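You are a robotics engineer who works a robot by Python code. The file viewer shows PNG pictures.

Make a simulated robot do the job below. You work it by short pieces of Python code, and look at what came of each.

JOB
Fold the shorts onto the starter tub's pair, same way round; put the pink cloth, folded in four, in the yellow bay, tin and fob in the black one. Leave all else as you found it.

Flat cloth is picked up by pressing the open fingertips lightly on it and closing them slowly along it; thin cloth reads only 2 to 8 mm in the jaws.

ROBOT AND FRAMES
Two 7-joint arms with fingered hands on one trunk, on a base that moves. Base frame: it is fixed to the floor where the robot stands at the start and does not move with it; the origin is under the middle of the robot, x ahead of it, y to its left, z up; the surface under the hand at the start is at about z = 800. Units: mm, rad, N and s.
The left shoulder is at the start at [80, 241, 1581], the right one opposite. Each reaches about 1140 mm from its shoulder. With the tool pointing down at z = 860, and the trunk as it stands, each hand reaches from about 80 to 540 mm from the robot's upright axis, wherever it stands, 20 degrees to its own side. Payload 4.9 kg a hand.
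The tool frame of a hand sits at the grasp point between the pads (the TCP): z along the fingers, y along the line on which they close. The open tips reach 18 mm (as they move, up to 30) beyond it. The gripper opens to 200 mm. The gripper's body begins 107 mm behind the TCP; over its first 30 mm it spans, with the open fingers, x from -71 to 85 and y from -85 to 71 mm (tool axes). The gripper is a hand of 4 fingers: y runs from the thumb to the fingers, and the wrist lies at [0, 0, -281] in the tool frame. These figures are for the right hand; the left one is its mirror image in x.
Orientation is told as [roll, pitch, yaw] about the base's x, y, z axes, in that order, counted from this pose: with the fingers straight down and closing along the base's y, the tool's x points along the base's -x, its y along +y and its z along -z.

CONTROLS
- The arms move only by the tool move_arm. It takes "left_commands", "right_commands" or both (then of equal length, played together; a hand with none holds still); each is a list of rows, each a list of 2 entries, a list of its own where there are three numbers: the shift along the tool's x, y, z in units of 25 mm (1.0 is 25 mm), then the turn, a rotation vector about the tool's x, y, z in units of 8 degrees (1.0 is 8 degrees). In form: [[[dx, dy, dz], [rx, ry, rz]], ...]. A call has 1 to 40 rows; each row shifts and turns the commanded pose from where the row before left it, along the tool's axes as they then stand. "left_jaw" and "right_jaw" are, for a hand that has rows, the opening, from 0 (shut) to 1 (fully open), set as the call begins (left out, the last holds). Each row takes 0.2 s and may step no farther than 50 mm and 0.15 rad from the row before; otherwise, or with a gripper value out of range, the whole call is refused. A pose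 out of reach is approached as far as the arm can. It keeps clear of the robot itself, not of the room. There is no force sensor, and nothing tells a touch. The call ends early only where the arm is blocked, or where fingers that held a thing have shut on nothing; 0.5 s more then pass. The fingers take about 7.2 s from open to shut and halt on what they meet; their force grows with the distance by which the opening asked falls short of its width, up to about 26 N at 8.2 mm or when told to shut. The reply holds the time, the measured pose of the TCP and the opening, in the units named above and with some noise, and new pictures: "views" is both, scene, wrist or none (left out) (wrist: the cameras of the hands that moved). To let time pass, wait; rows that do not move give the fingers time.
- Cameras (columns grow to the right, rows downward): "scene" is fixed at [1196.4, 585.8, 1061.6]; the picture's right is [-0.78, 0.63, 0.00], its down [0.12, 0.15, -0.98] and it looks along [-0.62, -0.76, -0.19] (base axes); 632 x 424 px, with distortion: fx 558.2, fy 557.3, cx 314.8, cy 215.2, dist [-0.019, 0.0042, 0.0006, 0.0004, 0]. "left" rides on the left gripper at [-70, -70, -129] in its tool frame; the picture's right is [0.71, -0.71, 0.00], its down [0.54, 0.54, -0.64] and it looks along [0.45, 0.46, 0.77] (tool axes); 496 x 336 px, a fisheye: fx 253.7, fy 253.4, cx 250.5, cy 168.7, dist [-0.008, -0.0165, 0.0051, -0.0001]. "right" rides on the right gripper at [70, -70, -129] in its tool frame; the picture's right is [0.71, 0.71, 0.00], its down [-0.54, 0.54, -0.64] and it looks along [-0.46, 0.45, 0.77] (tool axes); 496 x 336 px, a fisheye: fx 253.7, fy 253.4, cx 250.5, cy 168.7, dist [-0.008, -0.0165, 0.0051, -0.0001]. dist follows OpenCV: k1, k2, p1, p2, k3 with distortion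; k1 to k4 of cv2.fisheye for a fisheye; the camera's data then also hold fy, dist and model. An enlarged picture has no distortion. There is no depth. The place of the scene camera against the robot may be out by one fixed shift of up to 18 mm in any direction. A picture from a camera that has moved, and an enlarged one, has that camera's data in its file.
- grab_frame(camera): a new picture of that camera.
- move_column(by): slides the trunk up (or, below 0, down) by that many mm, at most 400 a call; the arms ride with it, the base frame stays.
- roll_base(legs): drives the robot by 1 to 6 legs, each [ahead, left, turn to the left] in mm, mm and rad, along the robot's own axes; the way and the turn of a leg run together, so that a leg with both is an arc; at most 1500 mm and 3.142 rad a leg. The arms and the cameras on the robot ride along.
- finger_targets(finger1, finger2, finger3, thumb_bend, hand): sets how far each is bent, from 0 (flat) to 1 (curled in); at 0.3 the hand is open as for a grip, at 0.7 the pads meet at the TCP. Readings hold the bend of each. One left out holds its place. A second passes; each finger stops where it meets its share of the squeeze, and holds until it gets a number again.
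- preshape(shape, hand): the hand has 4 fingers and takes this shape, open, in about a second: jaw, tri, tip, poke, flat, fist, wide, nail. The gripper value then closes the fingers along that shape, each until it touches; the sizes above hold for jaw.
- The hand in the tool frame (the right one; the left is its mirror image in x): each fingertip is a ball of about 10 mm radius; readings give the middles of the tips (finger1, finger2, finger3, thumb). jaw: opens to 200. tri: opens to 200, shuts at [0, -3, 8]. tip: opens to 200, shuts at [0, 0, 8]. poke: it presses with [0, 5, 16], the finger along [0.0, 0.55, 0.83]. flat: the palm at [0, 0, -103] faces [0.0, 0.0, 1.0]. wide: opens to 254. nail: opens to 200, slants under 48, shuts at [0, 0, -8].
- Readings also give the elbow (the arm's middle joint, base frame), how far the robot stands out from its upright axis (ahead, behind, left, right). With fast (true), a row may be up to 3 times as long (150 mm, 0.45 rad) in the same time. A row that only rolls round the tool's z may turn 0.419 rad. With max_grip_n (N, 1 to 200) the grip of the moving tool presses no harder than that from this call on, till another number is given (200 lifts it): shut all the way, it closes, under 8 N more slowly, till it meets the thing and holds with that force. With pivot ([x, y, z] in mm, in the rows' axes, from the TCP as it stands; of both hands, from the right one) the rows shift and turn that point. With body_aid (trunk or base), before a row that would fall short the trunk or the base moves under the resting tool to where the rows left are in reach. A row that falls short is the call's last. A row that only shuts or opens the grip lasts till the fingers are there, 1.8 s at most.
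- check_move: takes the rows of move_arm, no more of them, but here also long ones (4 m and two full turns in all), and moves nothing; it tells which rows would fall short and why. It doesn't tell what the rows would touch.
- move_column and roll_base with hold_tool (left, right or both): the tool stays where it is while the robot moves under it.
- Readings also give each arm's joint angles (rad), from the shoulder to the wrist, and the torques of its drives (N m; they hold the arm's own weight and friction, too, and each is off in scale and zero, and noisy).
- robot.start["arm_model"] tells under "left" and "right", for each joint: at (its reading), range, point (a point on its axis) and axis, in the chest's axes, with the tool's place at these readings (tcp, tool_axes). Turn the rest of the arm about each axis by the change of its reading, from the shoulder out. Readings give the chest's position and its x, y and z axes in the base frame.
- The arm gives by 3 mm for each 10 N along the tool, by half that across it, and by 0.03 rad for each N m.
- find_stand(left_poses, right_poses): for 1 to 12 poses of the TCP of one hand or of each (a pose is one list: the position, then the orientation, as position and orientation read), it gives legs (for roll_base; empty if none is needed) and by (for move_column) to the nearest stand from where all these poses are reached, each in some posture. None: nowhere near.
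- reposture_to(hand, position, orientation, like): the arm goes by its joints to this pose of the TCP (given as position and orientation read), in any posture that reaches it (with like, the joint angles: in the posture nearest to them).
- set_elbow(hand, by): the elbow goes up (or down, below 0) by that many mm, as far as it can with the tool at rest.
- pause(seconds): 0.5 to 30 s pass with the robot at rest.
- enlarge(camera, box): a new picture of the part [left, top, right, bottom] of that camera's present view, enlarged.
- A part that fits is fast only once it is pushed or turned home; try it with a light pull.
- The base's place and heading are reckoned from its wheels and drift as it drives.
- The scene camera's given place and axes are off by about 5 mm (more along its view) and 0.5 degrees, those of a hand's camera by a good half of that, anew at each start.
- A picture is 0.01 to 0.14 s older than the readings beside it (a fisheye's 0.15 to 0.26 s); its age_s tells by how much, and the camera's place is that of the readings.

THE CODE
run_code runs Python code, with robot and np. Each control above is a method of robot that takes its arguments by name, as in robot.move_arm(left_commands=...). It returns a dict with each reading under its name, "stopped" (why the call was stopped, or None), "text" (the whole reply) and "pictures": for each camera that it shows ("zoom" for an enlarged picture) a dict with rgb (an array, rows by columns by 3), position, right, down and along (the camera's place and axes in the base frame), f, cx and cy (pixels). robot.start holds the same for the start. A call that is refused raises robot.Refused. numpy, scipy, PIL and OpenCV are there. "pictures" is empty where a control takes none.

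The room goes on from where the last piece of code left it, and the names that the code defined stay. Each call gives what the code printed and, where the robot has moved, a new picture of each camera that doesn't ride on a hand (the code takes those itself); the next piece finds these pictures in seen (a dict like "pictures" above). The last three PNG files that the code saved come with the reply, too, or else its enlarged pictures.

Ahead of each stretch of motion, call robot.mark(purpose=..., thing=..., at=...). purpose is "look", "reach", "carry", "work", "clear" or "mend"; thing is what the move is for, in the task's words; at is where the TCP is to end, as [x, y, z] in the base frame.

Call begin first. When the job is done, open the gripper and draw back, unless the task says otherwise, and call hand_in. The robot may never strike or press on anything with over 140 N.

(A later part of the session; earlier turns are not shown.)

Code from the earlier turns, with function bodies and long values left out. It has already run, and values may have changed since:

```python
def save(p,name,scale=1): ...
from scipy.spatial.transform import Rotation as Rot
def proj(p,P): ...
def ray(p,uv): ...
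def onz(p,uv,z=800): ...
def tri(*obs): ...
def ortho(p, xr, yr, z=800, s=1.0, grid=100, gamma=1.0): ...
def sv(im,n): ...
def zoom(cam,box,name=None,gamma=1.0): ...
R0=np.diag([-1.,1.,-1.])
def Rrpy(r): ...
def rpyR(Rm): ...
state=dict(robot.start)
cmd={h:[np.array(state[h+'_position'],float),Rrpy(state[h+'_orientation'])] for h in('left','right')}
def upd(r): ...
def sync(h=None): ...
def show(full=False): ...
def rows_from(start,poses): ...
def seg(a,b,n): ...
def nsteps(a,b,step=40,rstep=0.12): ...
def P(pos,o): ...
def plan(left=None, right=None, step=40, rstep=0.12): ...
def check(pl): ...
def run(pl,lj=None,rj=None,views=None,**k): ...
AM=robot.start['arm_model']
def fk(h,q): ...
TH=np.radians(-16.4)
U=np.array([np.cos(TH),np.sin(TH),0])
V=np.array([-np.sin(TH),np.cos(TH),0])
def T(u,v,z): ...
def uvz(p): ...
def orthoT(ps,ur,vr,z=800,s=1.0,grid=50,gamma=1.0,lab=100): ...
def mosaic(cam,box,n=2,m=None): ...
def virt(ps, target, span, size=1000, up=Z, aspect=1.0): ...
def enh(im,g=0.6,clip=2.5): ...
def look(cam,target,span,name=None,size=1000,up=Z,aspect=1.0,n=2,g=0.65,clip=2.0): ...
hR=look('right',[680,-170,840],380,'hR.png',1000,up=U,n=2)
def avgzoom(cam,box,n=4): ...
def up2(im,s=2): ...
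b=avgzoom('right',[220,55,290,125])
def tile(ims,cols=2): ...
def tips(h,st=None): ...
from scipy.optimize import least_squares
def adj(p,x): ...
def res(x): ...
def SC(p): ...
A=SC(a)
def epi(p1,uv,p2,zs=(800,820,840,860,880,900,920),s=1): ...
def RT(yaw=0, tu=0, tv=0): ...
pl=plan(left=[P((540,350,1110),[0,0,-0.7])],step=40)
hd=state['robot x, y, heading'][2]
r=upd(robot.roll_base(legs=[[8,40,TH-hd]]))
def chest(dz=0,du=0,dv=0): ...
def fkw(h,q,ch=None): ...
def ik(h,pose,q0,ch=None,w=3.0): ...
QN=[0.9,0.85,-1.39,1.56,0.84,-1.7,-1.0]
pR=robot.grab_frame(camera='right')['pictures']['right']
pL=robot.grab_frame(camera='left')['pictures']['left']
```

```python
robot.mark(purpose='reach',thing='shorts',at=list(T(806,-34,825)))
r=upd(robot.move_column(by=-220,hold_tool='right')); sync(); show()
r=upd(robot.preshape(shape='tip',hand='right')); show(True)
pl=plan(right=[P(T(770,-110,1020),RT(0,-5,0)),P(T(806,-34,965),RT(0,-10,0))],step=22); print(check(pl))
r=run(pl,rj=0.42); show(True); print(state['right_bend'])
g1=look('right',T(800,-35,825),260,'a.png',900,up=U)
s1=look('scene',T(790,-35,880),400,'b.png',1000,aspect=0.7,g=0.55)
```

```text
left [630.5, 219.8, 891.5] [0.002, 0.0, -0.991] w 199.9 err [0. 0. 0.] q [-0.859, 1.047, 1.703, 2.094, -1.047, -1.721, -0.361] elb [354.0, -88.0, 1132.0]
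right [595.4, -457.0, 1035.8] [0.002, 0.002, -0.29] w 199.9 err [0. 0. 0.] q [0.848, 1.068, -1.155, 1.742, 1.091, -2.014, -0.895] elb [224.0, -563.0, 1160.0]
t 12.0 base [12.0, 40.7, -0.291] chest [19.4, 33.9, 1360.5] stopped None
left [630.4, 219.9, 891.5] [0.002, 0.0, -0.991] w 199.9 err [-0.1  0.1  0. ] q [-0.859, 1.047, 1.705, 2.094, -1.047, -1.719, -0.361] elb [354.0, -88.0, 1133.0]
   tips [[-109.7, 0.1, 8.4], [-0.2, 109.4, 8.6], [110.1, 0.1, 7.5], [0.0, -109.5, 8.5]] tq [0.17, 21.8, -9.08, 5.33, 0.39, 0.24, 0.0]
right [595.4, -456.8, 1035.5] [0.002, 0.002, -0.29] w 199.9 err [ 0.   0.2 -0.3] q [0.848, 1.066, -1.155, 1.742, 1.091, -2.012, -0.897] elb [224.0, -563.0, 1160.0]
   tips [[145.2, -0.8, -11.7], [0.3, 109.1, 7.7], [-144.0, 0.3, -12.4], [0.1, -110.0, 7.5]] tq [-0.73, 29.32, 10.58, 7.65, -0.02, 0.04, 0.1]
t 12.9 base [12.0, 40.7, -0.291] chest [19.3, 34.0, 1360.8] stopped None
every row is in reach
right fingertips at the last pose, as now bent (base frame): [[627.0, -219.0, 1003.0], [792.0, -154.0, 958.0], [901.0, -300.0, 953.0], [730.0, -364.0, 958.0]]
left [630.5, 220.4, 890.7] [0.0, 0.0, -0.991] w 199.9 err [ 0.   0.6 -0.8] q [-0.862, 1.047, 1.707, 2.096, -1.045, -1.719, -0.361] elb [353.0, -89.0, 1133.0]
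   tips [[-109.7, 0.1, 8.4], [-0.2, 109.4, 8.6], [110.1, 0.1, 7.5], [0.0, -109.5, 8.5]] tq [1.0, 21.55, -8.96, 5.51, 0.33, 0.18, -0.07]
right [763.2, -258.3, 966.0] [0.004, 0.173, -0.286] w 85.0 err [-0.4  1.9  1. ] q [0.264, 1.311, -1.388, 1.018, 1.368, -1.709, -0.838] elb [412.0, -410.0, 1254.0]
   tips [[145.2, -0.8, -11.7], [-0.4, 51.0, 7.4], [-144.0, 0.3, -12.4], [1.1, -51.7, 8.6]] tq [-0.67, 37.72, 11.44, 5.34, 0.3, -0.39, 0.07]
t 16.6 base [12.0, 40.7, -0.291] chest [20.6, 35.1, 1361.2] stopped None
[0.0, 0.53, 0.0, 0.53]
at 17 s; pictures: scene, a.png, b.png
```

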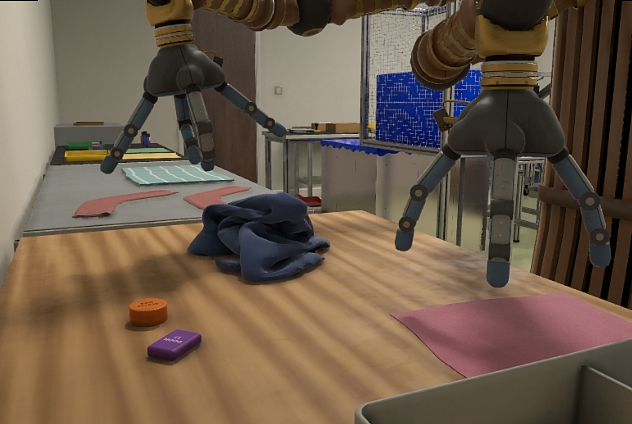

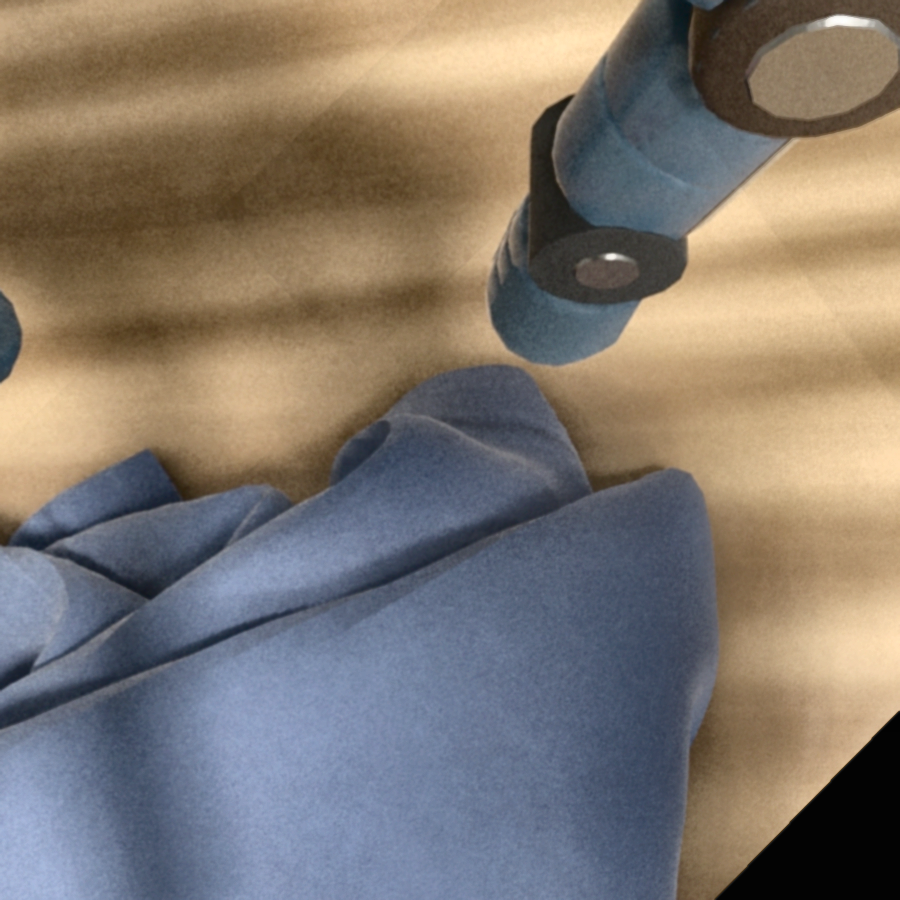

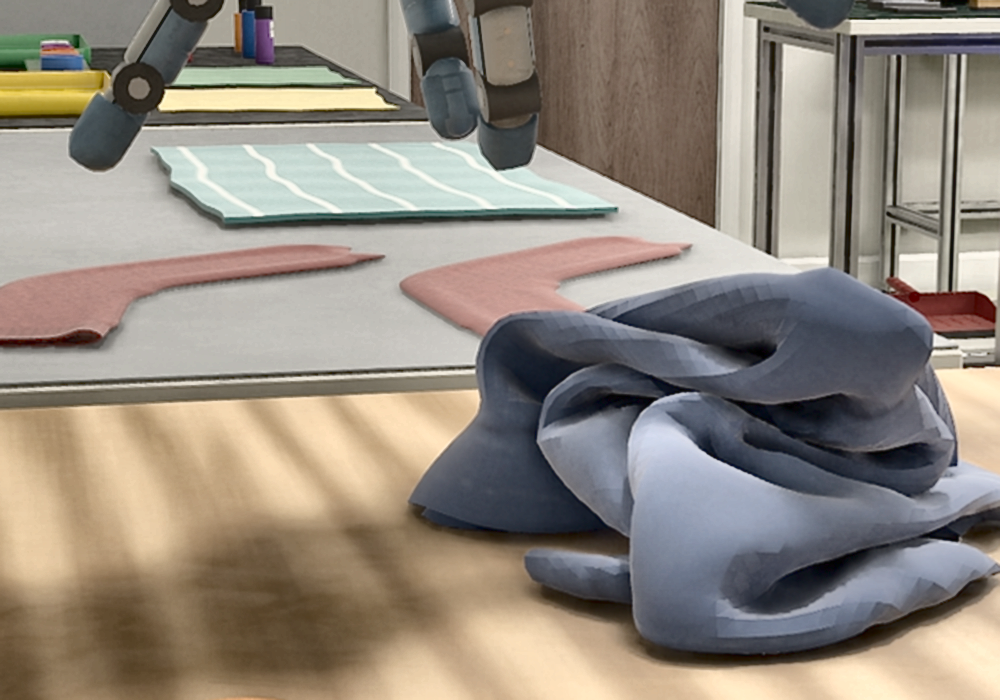

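```python
print('corner',uvz(onz(g1,(520,368),803)),'edge',[tuple(uvz(onz(g1,uv,803))) for uv in((450,372),(400,402),(340,450),(333,480))])
print('side',uvz(onz(g1,(560,425),818)),uvz(onz(g1,(588,488),828)))
print('loop',tri((g1,(410,415)),(hR,(605,193))),uvz(tri((g1,(410,415)),(hR,(605,193)))[0]))
print('flap',[tuple(uvz(onz(g1,uv,z))) for uv,z in(((680,470),865),((590,493),875),((450,555),885))])
print('cornerB',uvz(onz(g1,(150,451),813)))
S1=SC(s1)
print(proj(S1,tips('right')).round())
```

```text
corner [828.3 -52.  803. ] edge [(np.float64(828.2), np.float64(-29.7), np.float64(803.0)), (np.float64(819.3), np.float64(-13.4), np.float64(803.0)), (np.float64(804.6), np.float64(6.5), np.float64(803.0)), (np.float64(795.0), np.float64(8.7), np.float64(803.0))]
side [807.2 -66.1 818. ] [787.6 -74.8 828. ]
loop (array([ 754.7, -262.2,  882.7]), array([2., 2.])) [798.  -38.4 882.7]
flap [(np.float64(787.3), np.float64(-100.0), np.float64(865.0)), (np.float64(781.4), np.float64(-79.9), np.float64(875.0)), (np.float64(767.2), np.float64(-49.5), np.float64(885.0))]
cornerB [804.9  68.1 813. ]
[[822.   6.]
 [501. 134.]
 [ 98. 141.]
 [455. 112.]]
at 17 s; pictures: none, as the robot has not moved
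```

```python
pl=plan(right=[P(T(807,-33,880),RT(0,-9.5,0)),P(T(807,-33,824),RT(0,-9,0))],step=[22,12])
r=run(pl); show(True); print(state['right_bend'], uvz(tips('right')))
g1=look('right',T(800,-35,825),220,'a.png',900,up=U)
s1=look('scene',T(770,-35,860),400,'b.png',1000,aspect=0.7,g=0.55)
```

```text
left [630.5, 220.5, 890.7] [0.0, 0.0, -0.991] w 199.9 err [ 0.   0.7 -0.8] q [-0.862, 1.047, 1.707, 2.096, -1.044, -1.719, -0.361] elb [353.0, -89.0, 1133.0]
   tips [[-109.7, 0.1, 8.4], [-0.2, 109.4, 8.6], [110.1, 0.1, 7.5], [0.0, -109.5, 8.5]] tq [0.59, 22.07, -9.16, 4.93, 0.45, 0.19, 0.05]
right [764.2, -258.2, 824.4] [0.004, 0.157, -0.285] w 85.3 err [-0.6  1.3  0.4] q [0.188, 1.171, -1.431, 0.82, 1.276, -1.52, -0.949] elb [408.0, -371.0, 1193.0]
   tips [[145.2, -0.8, -11.7], [-0.4, 51.0, 7.4], [-144.0, 0.3, -12.4], [1.1, -51.7, 8.6]] tq [-0.05, 37.74, 8.93, 6.25, 0.01, -0.23, 0.19]
t 19.0 base [12.0, 40.7, -0.291] chest [20.5, 35.3, 1361.6] stopped None
[0.0, 0.53, 0.0, 0.53] [[664.4 -33.  858.7]
 [805.2  19.1 817.2]
 [950.2 -31.5 814.1]
 [803.6 -83.6 815.9]]
at 19 s; pictures: scene, a.png, b.png
```

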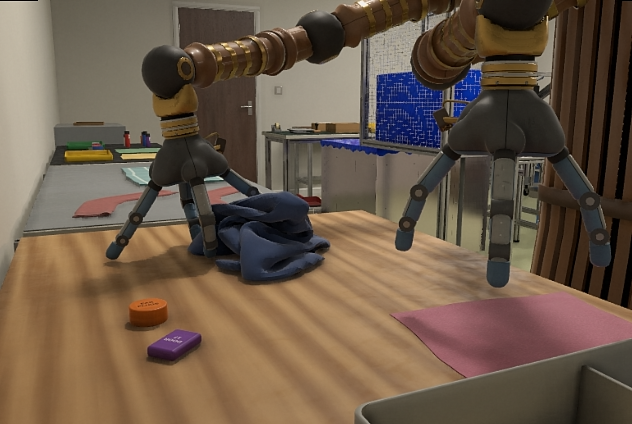

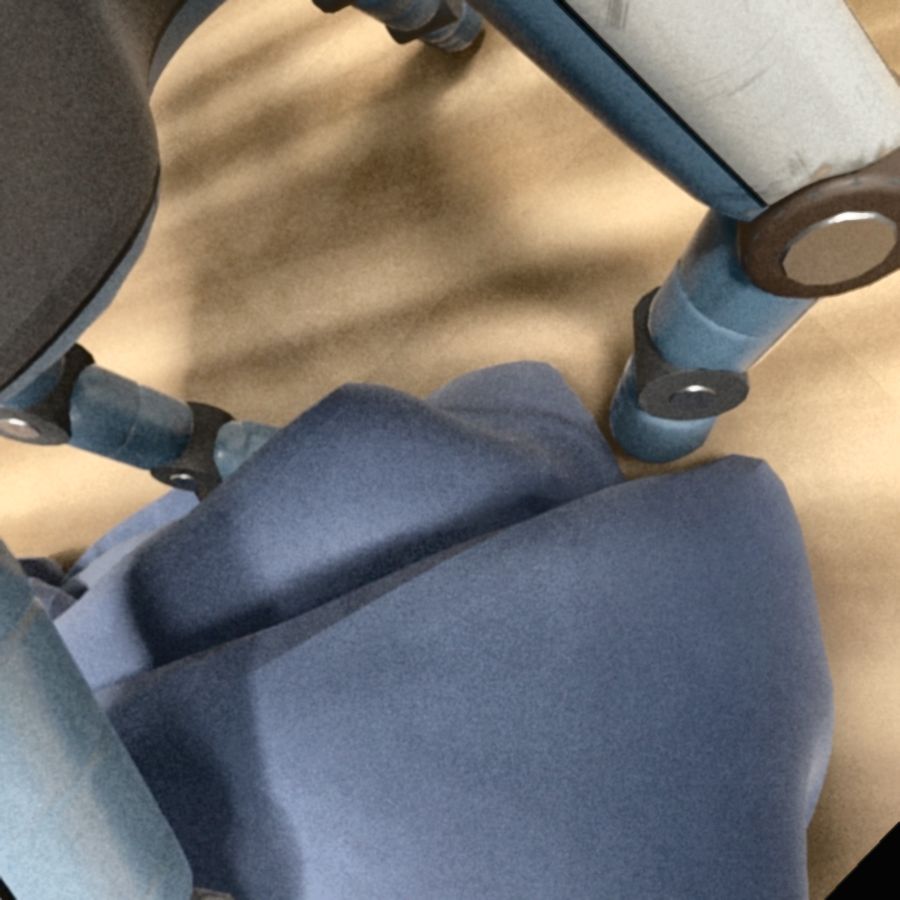

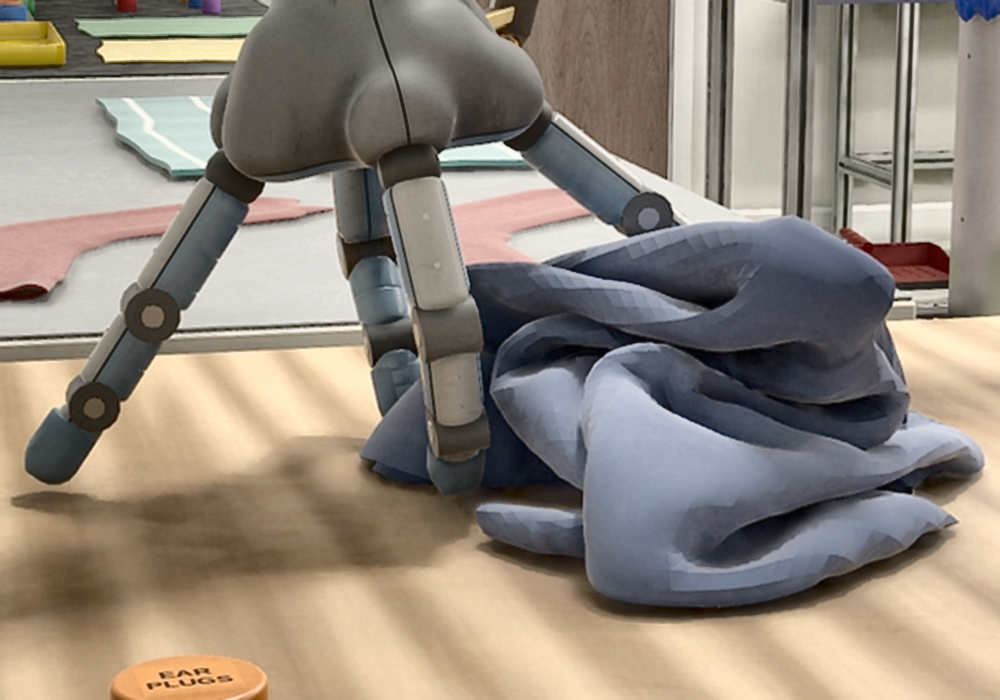

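```python
def hold(h,n): return {h:[tuple(cmd[h])]*n}
pl={'right':seg(tuple(cmd['right']),P(T(804,-33,823),RT(0,-9,0)),4)}; pl['right']+=[pl['right'][-1]]*11
r=run(pl,rj=0.0); show(True); print(state['right_bend'], uvz(tips('right')))
g1=look('right',T(800,-35,825),220,'a.png',900,up=U)
s1=look('scene',T(790,-35,850),260,'b.png',1000,aspect=0.7,g=0.55)
```

```text
left [630.3, 220.5, 890.8] [0.0, 0.0, -0.991] w 199.9 err [-0.2  0.7 -0.7] q [-0.862, 1.047, 1.707, 2.094, -1.044, -1.717, -0.36] elb [353.0, -89.0, 1133.0]
   tips [[-109.7, 0.1, 8.4], [-0.2, 109.4, 8.6], [110.1, 0.1, 7.5], [0.0, -109.5, 8.5]] tq [0.97, 22.42, -9.24, 4.87, 0.32, 0.24, 0.03]
right [763.5, -256.8, 826.1] [0.004, 0.138, -0.285] w 0.0 err [1.5 1.9 3.1] q [0.209, 1.166, -1.438, 0.866, 1.26, -1.511, -0.923] elb [404.0, -378.0, 1191.0]
   tips [[128.9, 0.0, -0.3], [0.5, 11.7, 9.8], [-126.1, -0.5, 1.0], [0.8, -7.4, 10.1]] tq [-0.89, 31.48, 7.12, 5.48, 0.93, -0.96, 0.03]
t 25.6 base [12.0, 40.7, -0.291] chest [19.9, 35.4, 1361.6] stopped None
[0.16, 0.68, 0.19, 0.7] [[677.3 -30.9 844.1]
 [803.1 -19.  816.5]
 [929.7 -31.1 807.8]
 [802.8 -38.1 816.2]]
at 26 s; pictures: scene, a.png, b.png
```

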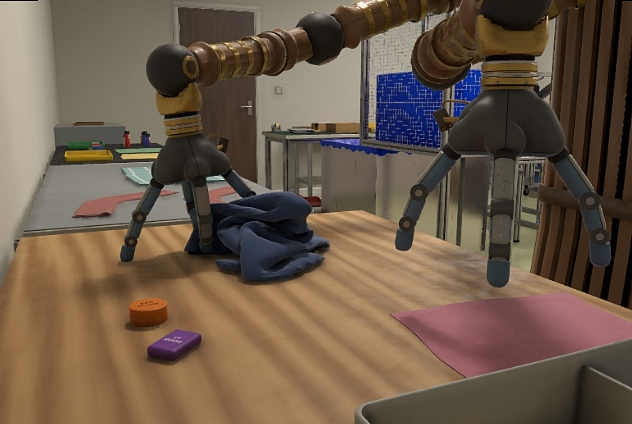

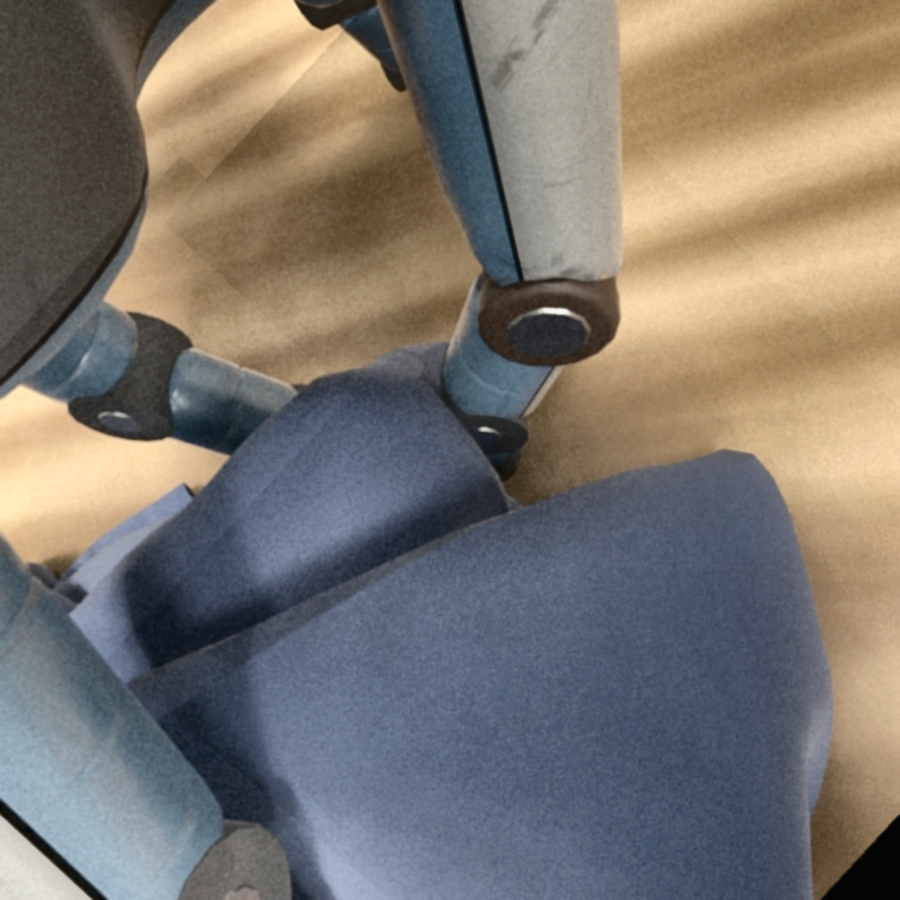

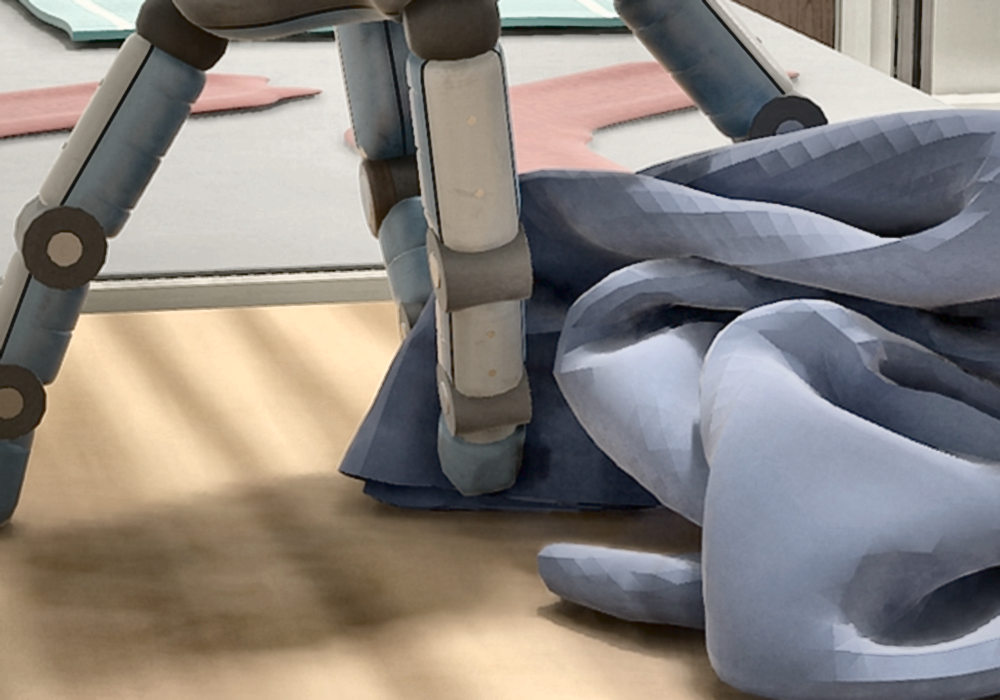

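```python
robot.mark(purpose='work',thing='shorts',at=list(T(760,-60,1020)))
pl=plan(right=[P(T(804,-33,860),RT(0,-7,0)),P(T(770,-55,1020),RT(0,0,0))],step=[10,22])
r=run(pl); show(True); print(state['right_bend'], uvz(tips('right')))
g1=look('right',state['right_position'],300,'a.png',900,up=U)
s1=look('scene',T(740,-35,940),560,'b.png',1000,aspect=0.8,g=0.55)
```

```text
left [630.3, 220.1, 890.9] [0.002, 0.0, -0.991] w 199.9 err [-0.2  0.3 -0.6] q [-0.86, 1.047, 1.707, 2.096, -1.045, -1.719, -0.361] elb [354.0, -89.0, 1133.0]
   tips [[-109.7, 0.1, 8.4], [-0.2, 109.4, 8.6], [110.1, 0.1, 7.5], [0.0, -109.5, 8.5]] tq [1.11, 21.68, -9.08, 4.79, 0.45, 0.38, -0.03]
right [721.0, -269.0, 1020.4] [0.0, 0.002, -0.29] w 0.0 err [-2.1  1.2  0.4] q [0.468, 1.328, -1.401, 1.454, 1.306, -1.705, -0.623] elb [366.0, -486.0, 1261.0]
   tips [[128.0, -0.6, 0.8], [-0.1, 12.9, 10.2], [-115.0, -1.0, 6.6], [0.8, -7.4, 10.1]] tq [0.05, 34.0, 12.96, 4.72, 0.16, -0.1, 0.09]
t 28.5 base [12.0, 40.7, -0.291] chest [20.1, 34.8, 1361.0] stopped None
[0.17, 0.68, 0.26, 0.7] [[ 639.6  -54.6 1019.9]
 [ 767.7  -41.6 1010.2]
 [ 882.6  -55.9 1013.6]
 [ 766.8  -61.9 1010.3]]
at 29 s; pictures: scene, a.png, b.png
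```

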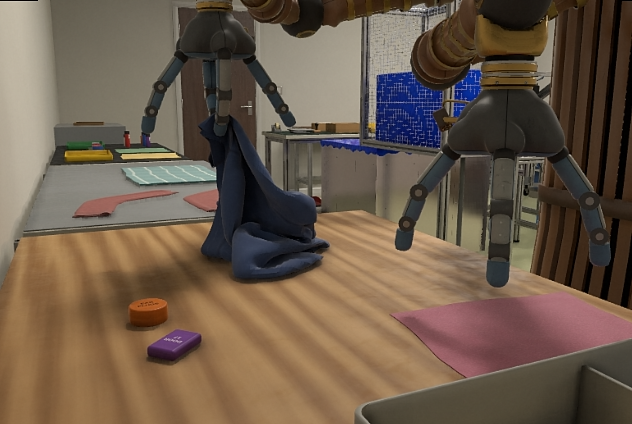

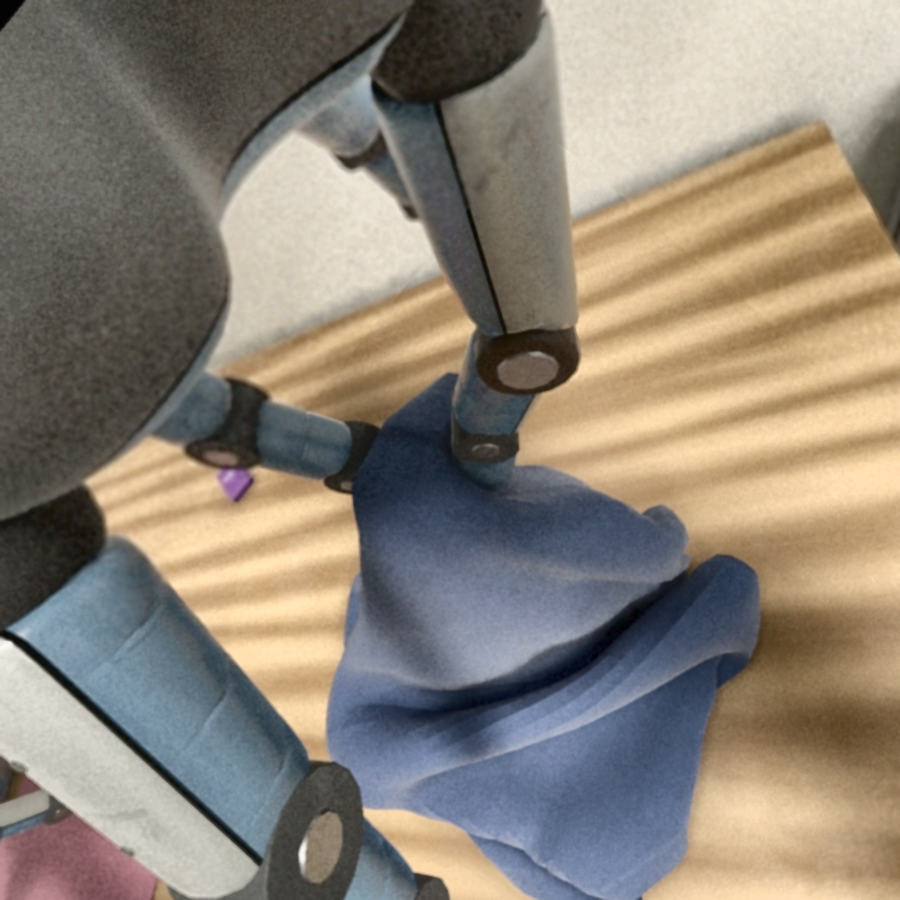

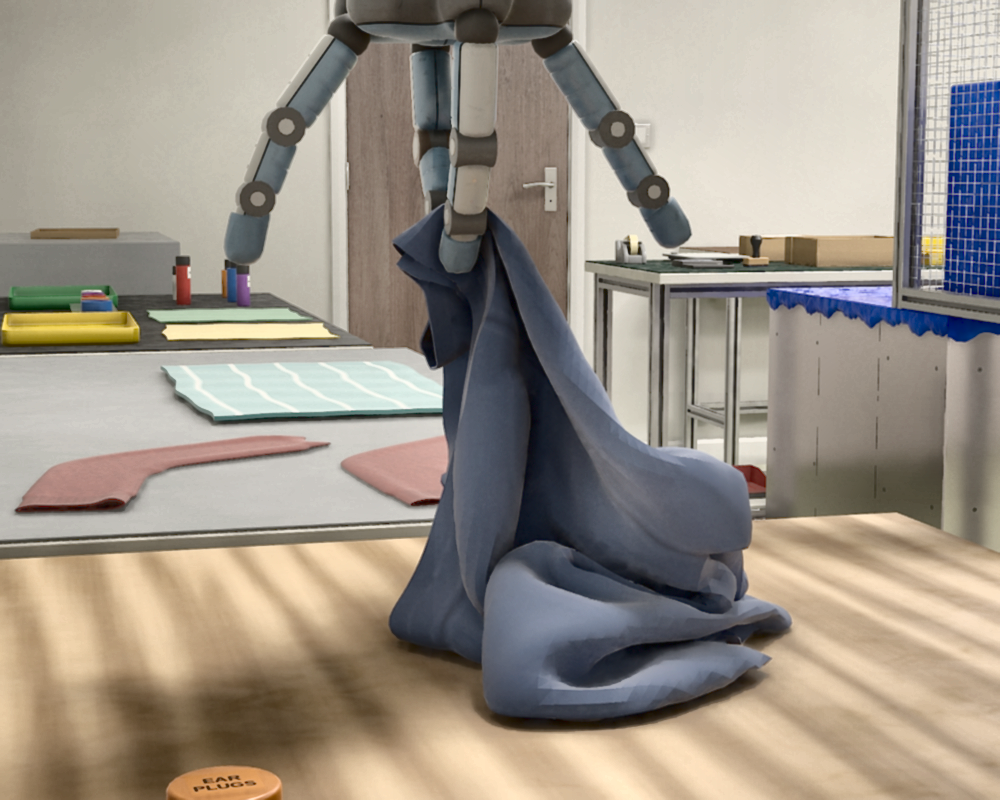

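```python
s2=look('scene',T(770,-55,975),200,'a.png',1000,aspect=1.0,g=0.45,clip=3)
g2=look('right',T(740,-55,950),220,'b.png',1000,up=U,g=0.55,clip=3)
```

```text
at 29 s; pictures: a.png, b.png
```

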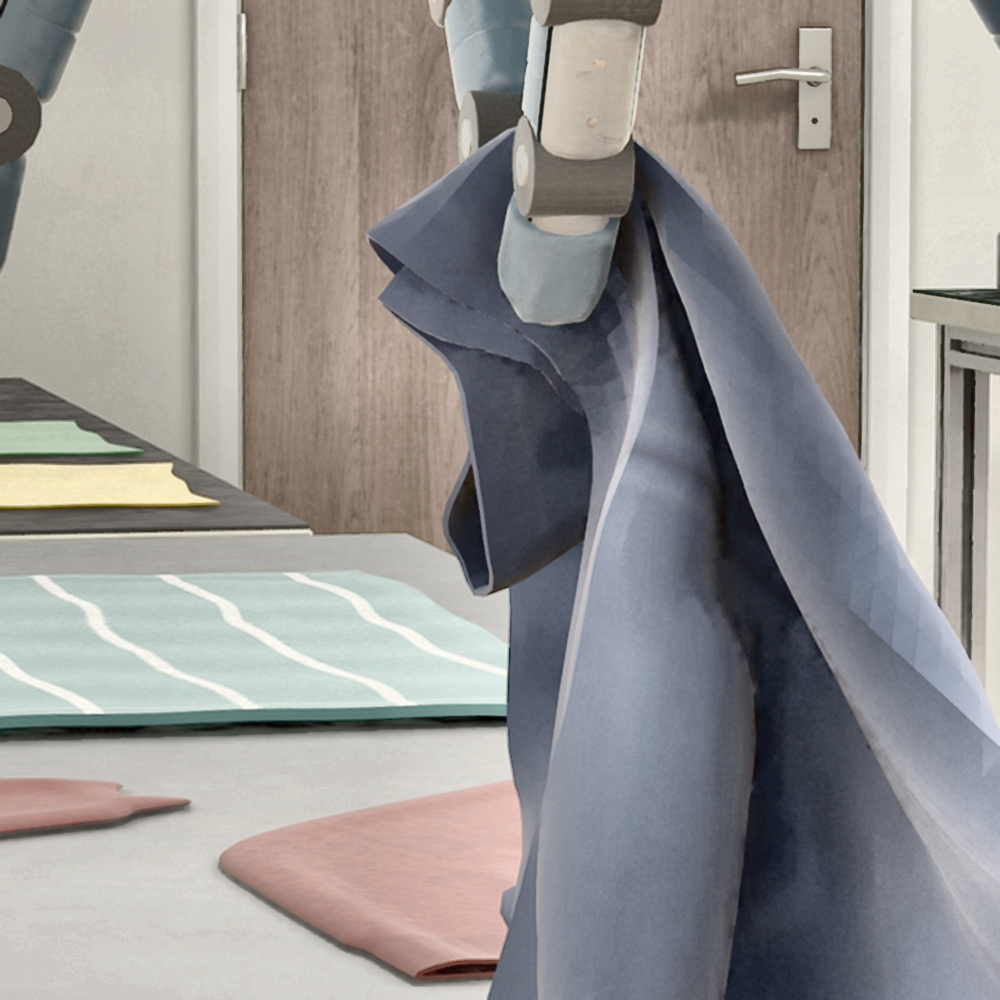

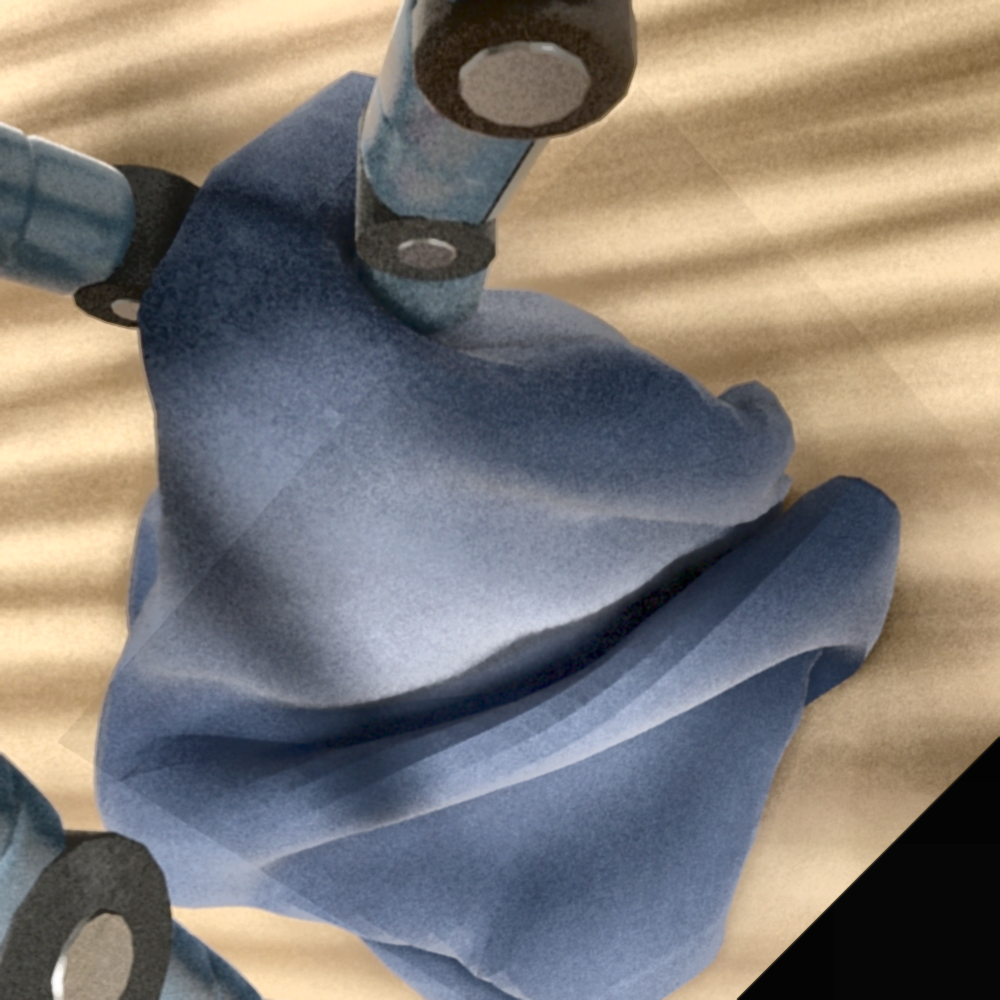

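```python
robot.mark(purpose='work',thing='shorts',at=list(T(768,-55,1420)))
r=upd(robot.move_column(by=400)); sync(); show()
s1=look('scene',T(760,-55,1000),600,'b.png',1000,aspect=0.85,g=0.5)
g1=look('right',T(760,-55,1200),400,'a.png',900,up=U)
def Rlook(h,az,tilt,spin=0):
    # tool leaned by tilt (deg) toward table azimuth az, its camera looking the same way (spin turns it about the tool's axis)
    yaw=az-(135 if h=='left' else 45)+spin
    return RT(yaw,tilt*np.cos(np.radians(az)),tilt*np.sin(np.radians(az)))
tg=P(T(520,300,1200),Rlook('left',-56,40))
q,e,el=ik('left',tg,[1.1,0.7,-1.4,2.0,0.5,-1.5,-0.6]); print(q,e,el)
q0=np.array(state['left_joint angles'])
for s in np.linspace(0,1,7): print(uvz(fkw('left',q0+(q-q0)*s)[0]))
```

```text
left [630.7, 219.8, 1290.5] [0.002, 0.0, -0.991] w 199.9 err [0. 0. 0.] q [-0.864, 1.045, 1.709, 2.101, -1.044, -1.721, -0.363] elb [353.0, -89.0, 1532.0]
right [721.6, -269.2, 1419.7] [-0.002, 0.003, -0.29] w 0.0 err [0. 0. 0.] q [0.469, 1.332, -1.408, 1.457, 1.312, -1.7, -0.62] elb [366.0, -487.0, 1662.0]
t 34.9 base [12.0, 40.7, -0.291] chest [22.2, 33.9, 1760.8] stopped None
[ 1.82  0.88 -2.1   2.08  1.12 -0.94 -1.43] 0.1 [  40.1  612.2 1459.7]
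[ 537.1  390.6 1292.2]
[ 714.9  597.  1594.7]
[ 753.3  626.3 1897.2]
[ 801.1  504.  1977.2]
[ 848.3  406.6 1780.1]
[ 758.9  377.3 1451.3]
[ 521.3  299.8 1202.1]
at 37 s; pictures: scene, b.png, a.png
```

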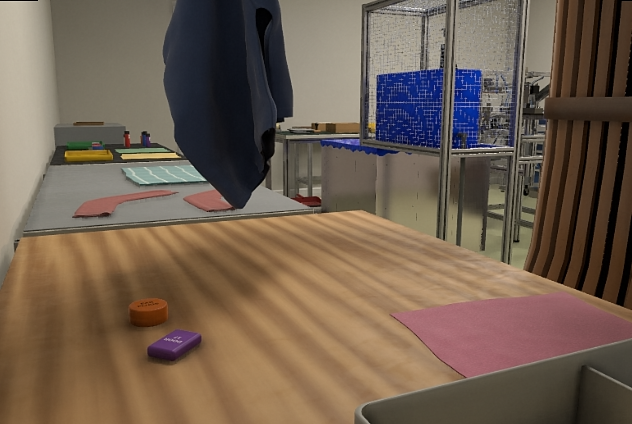

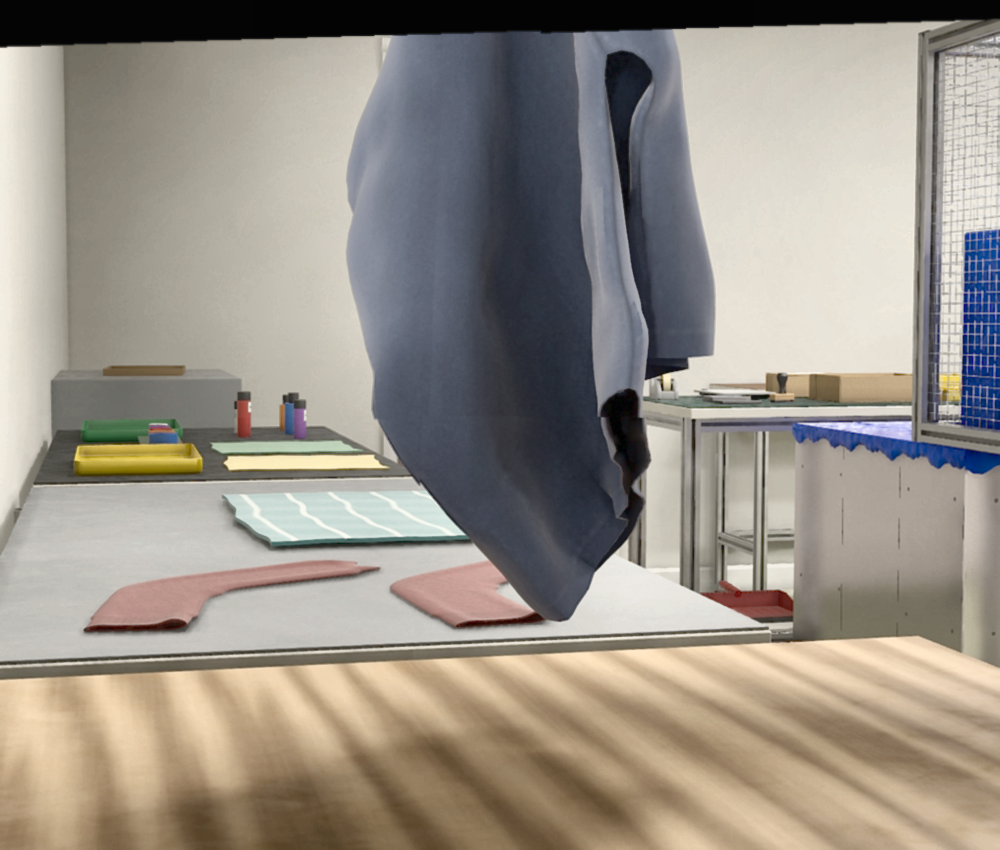

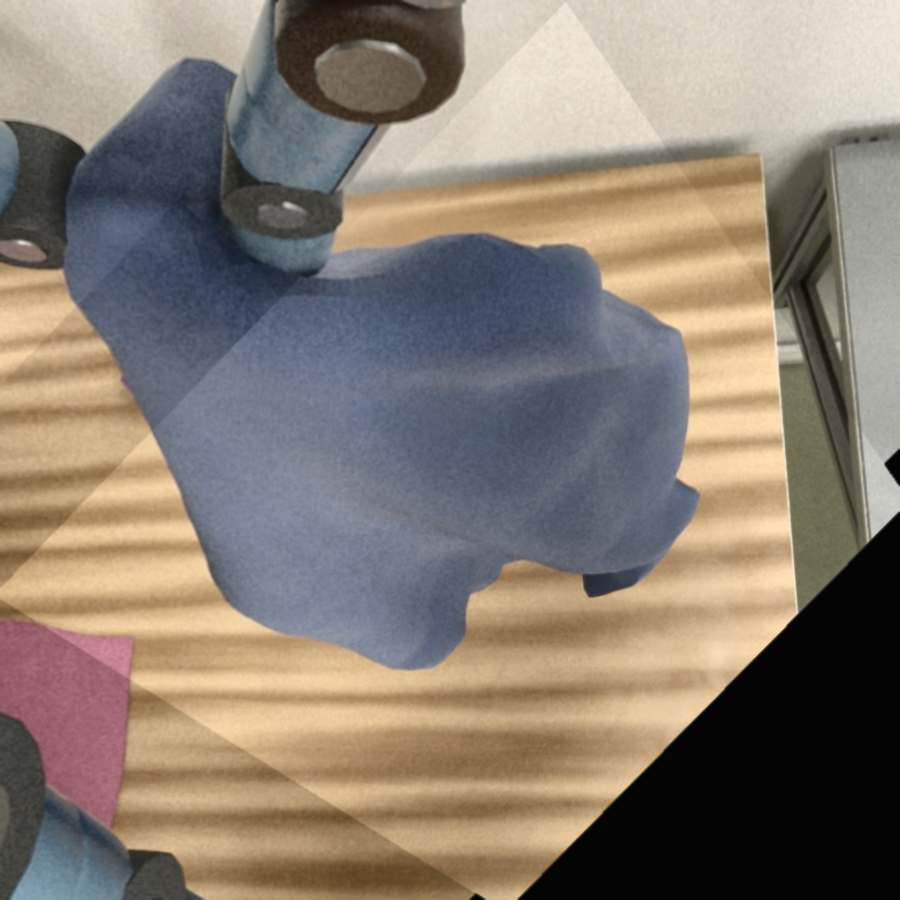

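```python
s2=look('scene',T(740,-55,1060),380,'a.png',1000,aspect=1.1,g=0.45,clip=3)
def Rdir(az,tilt,yaw): return RT(yaw,tilt*np.cos(np.radians(az)),tilt*np.sin(np.radians(az)))
q0=np.array(state['left_joint angles'])
for pos,Rm in (((500,290,1200),Rlook('left',-56,45)),((480,300,1200),Rdir(-80,65,-150)),((500,300,1200),Rdir(-25,65,115)),((500,300,1200),Rdir(-40,55,135))):
    tg=P(T(*pos),Rm); cam=Rm@np.array([.453,.455,.7665])
    print(pos,'cam dir',uvz(cam*100),ik('left',tg,[1.0,0.3,-1.0,2.0,0.0,-1.0,-0.6]),ik('left',tg,q0))
    print('   ',check(plan(left=[tg]))[:300])
```

```text
(500, 290, 1200) cam dir [ 55.6 -82.7  -8.8] (array([ 1.21, -0.27, -0.56,  2.09,  0.67, -1.85, -2.23]), 0.0, array([  75.7,  194.1, 1320.4])) (array([-1.51,  0.38,  2.3 ,  2.09,  0.53, -1.96, -2.39]), 0.1, array([ 123.3,  142.1, 1335.7]))
    every row is in reach
left fingertips at the last pose, as now bent (base frame): [[472.0, 161.0, 1139.0], [505.0, 56.0, 1250.0], [654.0, 103.0, 1249.0], [621.0, 208.0, 1139.0]]
(480, 300, 1200) cam dir [ 71.3 -69.7  -7.7] (array([-0.59, -0.1 ,  1.16,  1.72,  1.23, -1.96, -1.28]), 1.2, array([  83.6,  328.7, 1314.1])) (array([-0.67, -0.11,  1.23,  1.72,  1.25, -1.95, -1.28]), 0.2, array([  82.2,  334. , 1314.7]))
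    every row is in reach
left fingertips at the last pose, as now bent (base frame): [[440.0, 141.0, 1231.0], [577.0, 98.0, 1291.0], [649.0, 149.0, 1163.0], [512.0, 193.0, 1103.0]]
(500, 300, 1200) cam dir [ 38.  -88.3 -27.4] (array([-0.66, -0.77,  0.54,  2.12,  0.98, -0.37, -2.95]), 0.3, array([-128.4,  474.4, 1415.8])) (array([-0.95,  0.9 ,  2.52,  2.11,  0.48, -1.93,  1.99]), 17.0, array([ 293.6,   27.3, 1455. ]))
    left hand would fall short: row 22, 23, 24 (row 22: joint 3, 6 at its end (1 is at the shoulder); short by 5.0 mm and 0.105 rad; another posture of the arm reaches the last pose; with body_aid the robot looks for a place from which the rows are in reach)
left fingertips at the last pose, as now bent
(500, 300, 1200) cam dir [ 34.5 -93.3 -10.2] (array([ 0.71, -0.37, -0.07,  2.12,  0.9 , -1.49, -2.95]), 0.2, array([  -7.2,  199.8, 1329. ])) (array([-0.38,  1.28,  2.51,  2.12, -0.44, -1.96,  1.77]), 0.1, array([ 482.2,  147.2, 1599.3]))
    every row is in reach
left fingertips at the last pose, as now bent (base frame): [[541.0, 199.0, 1106.0], [473.0, 85.0, 1187.0], [595.0, 83.0, 1285.0], [662.0, 197.0, 1203.0]]
at 42 s; pictures: scene, a.png
```

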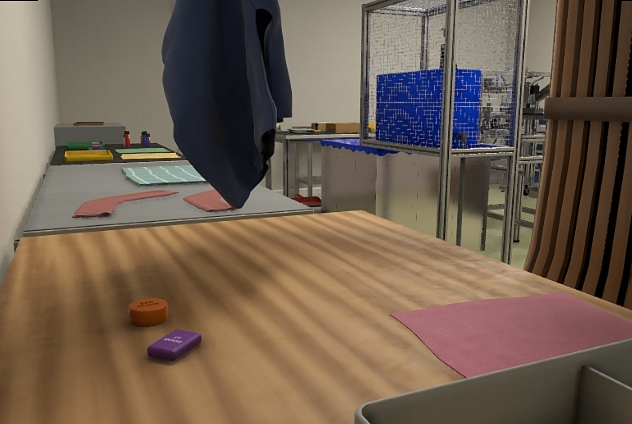

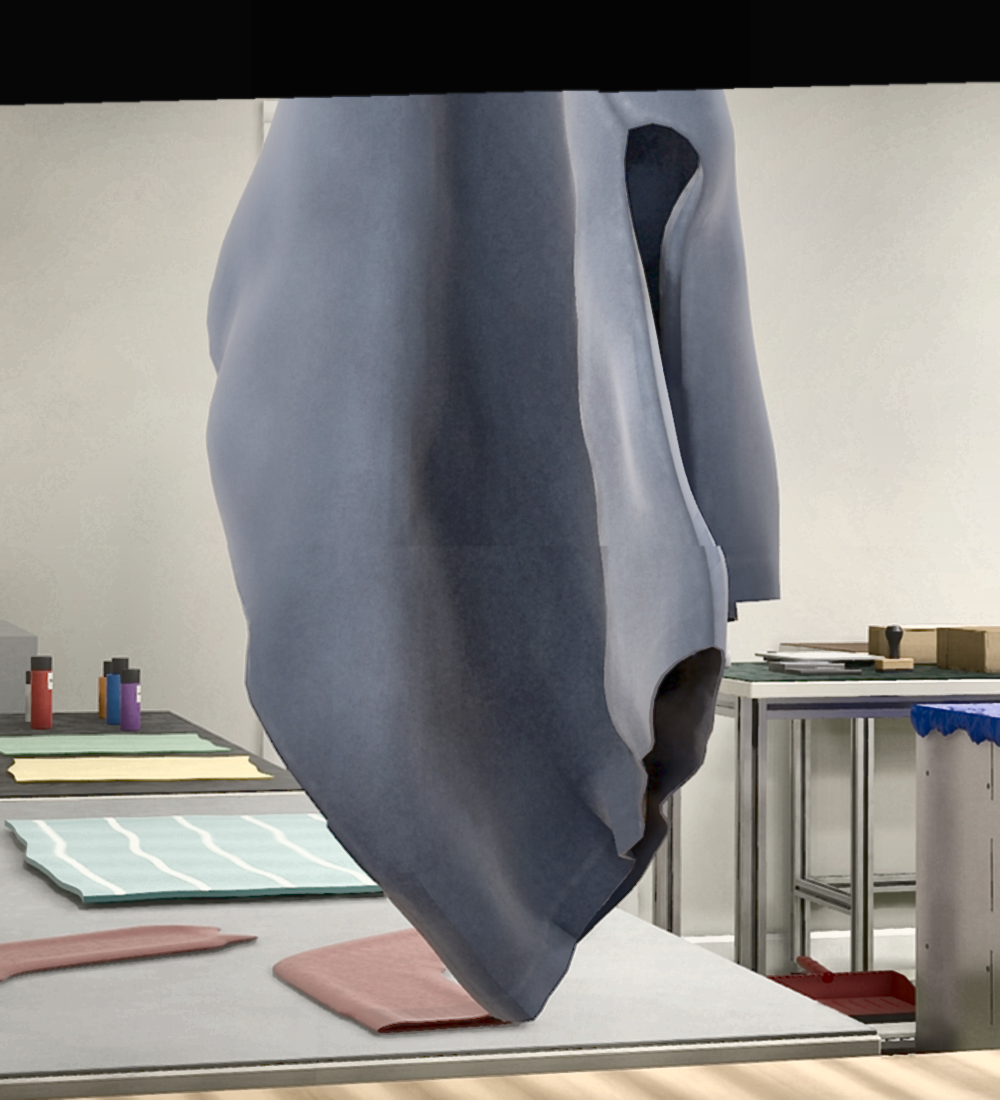

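```python
tg=P(T(520,300,1190),Rlook('left',-56,42))
q,e,el=ik('left',tg,[1.4,0.6,-1.7,2.0,0.9,-1.3,-1.4]); print(q,e,el)
robot.mark(purpose='reach',thing='shorts',at=list(tg[0]))
try:
    r=upd(robot.reposture_to(hand='left',position=[float(x) for x in tg[0]],orientation=[float(x) for x in rpyR(tg[1])],like=[float(x) for x in q])); sync('left'); show()
    l1=look('left',T(750,-55,1150),700,'a.png',1000,aspect=1.1,n=3,g=0.55)
except robot.Refused as ex: print('refused',ex)
```

```text
[ 1.82  0.9  -2.13  2.05  1.17 -0.87 -1.47] 0.0 [  38.4  616.5 1464.8]
left [583.1, 141.3, 1189.8] [0.569, 0.492, 2.808] w 199.9 err [0. 0. 0.] q [1.817, 0.918, -2.145, 2.056, 1.169, -0.846, -1.464] elb [209.0, 585.0, 1472.0]
right [722.3, -266.9, 1420.5] [-0.004, 0.003, -0.29] w 0.0 err [0.7 2.3 0.8] q [0.468, 1.333, -1.408, 1.45, 1.312, -1.7, -0.623] elb [367.0, -486.0, 1662.0]
t 55.6 base [12.0, 40.7, -0.291] chest [21.4, 37.6, 1761.1] stopped None
at 56 s; pictures: scene, a.png
```

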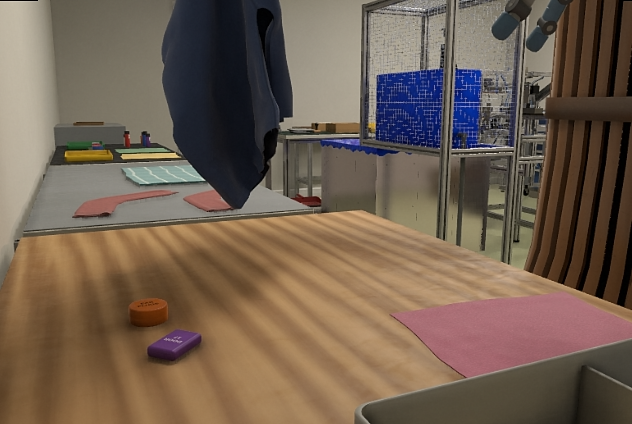

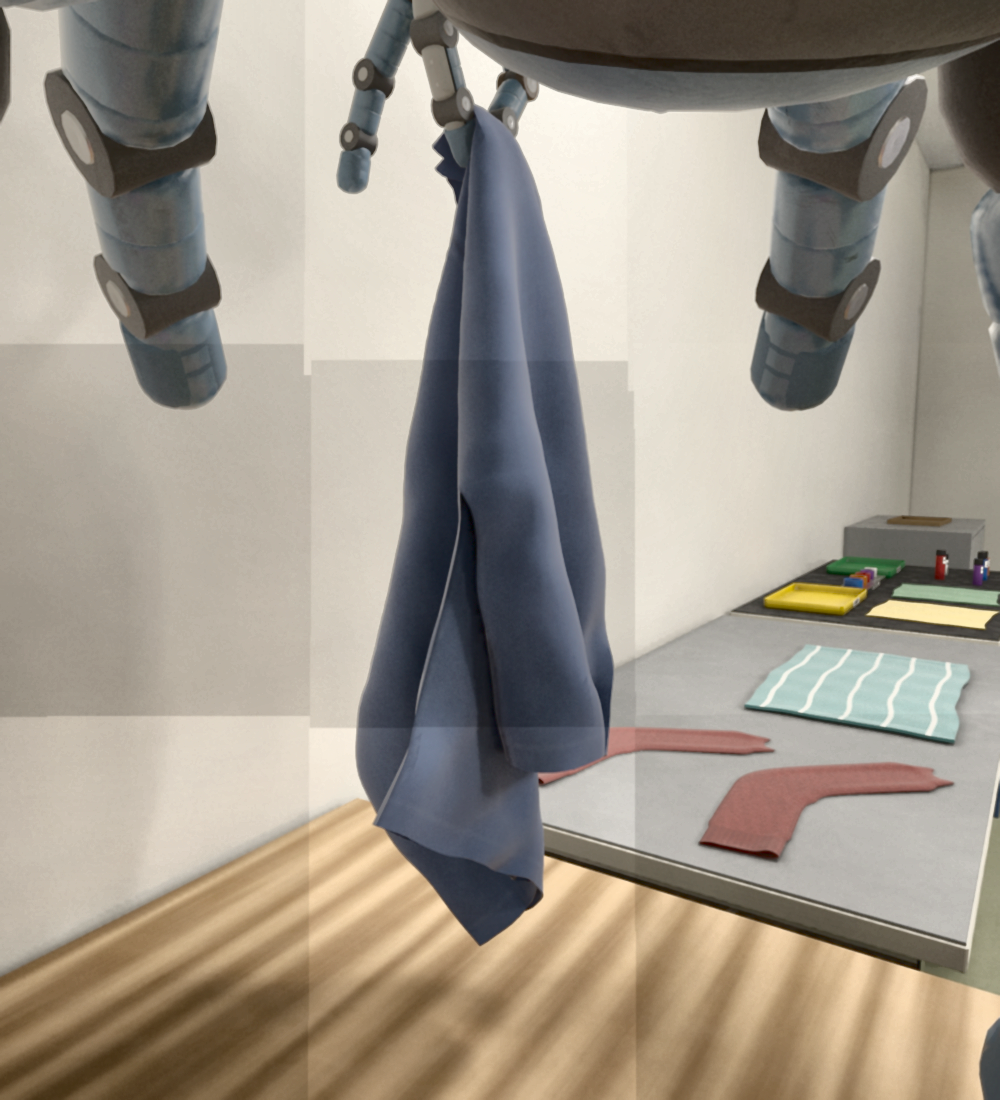

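```python
l2=look('left',T(745,-55,1000),300,'a.png',1000,aspect=1.0,n=1,g=0.5,clip=3)
l3=look('left',T(745,-55,1260),380,'b.png',1000,aspect=1.0,n=1,g=0.5,clip=3)
s2=look('scene',T(740,-55,990),300,'c.png',1000,aspect=1.0,n=2,g=0.42,clip=3)
```

```text
at 56 s; pictures: a.png, b.png, c.png
```

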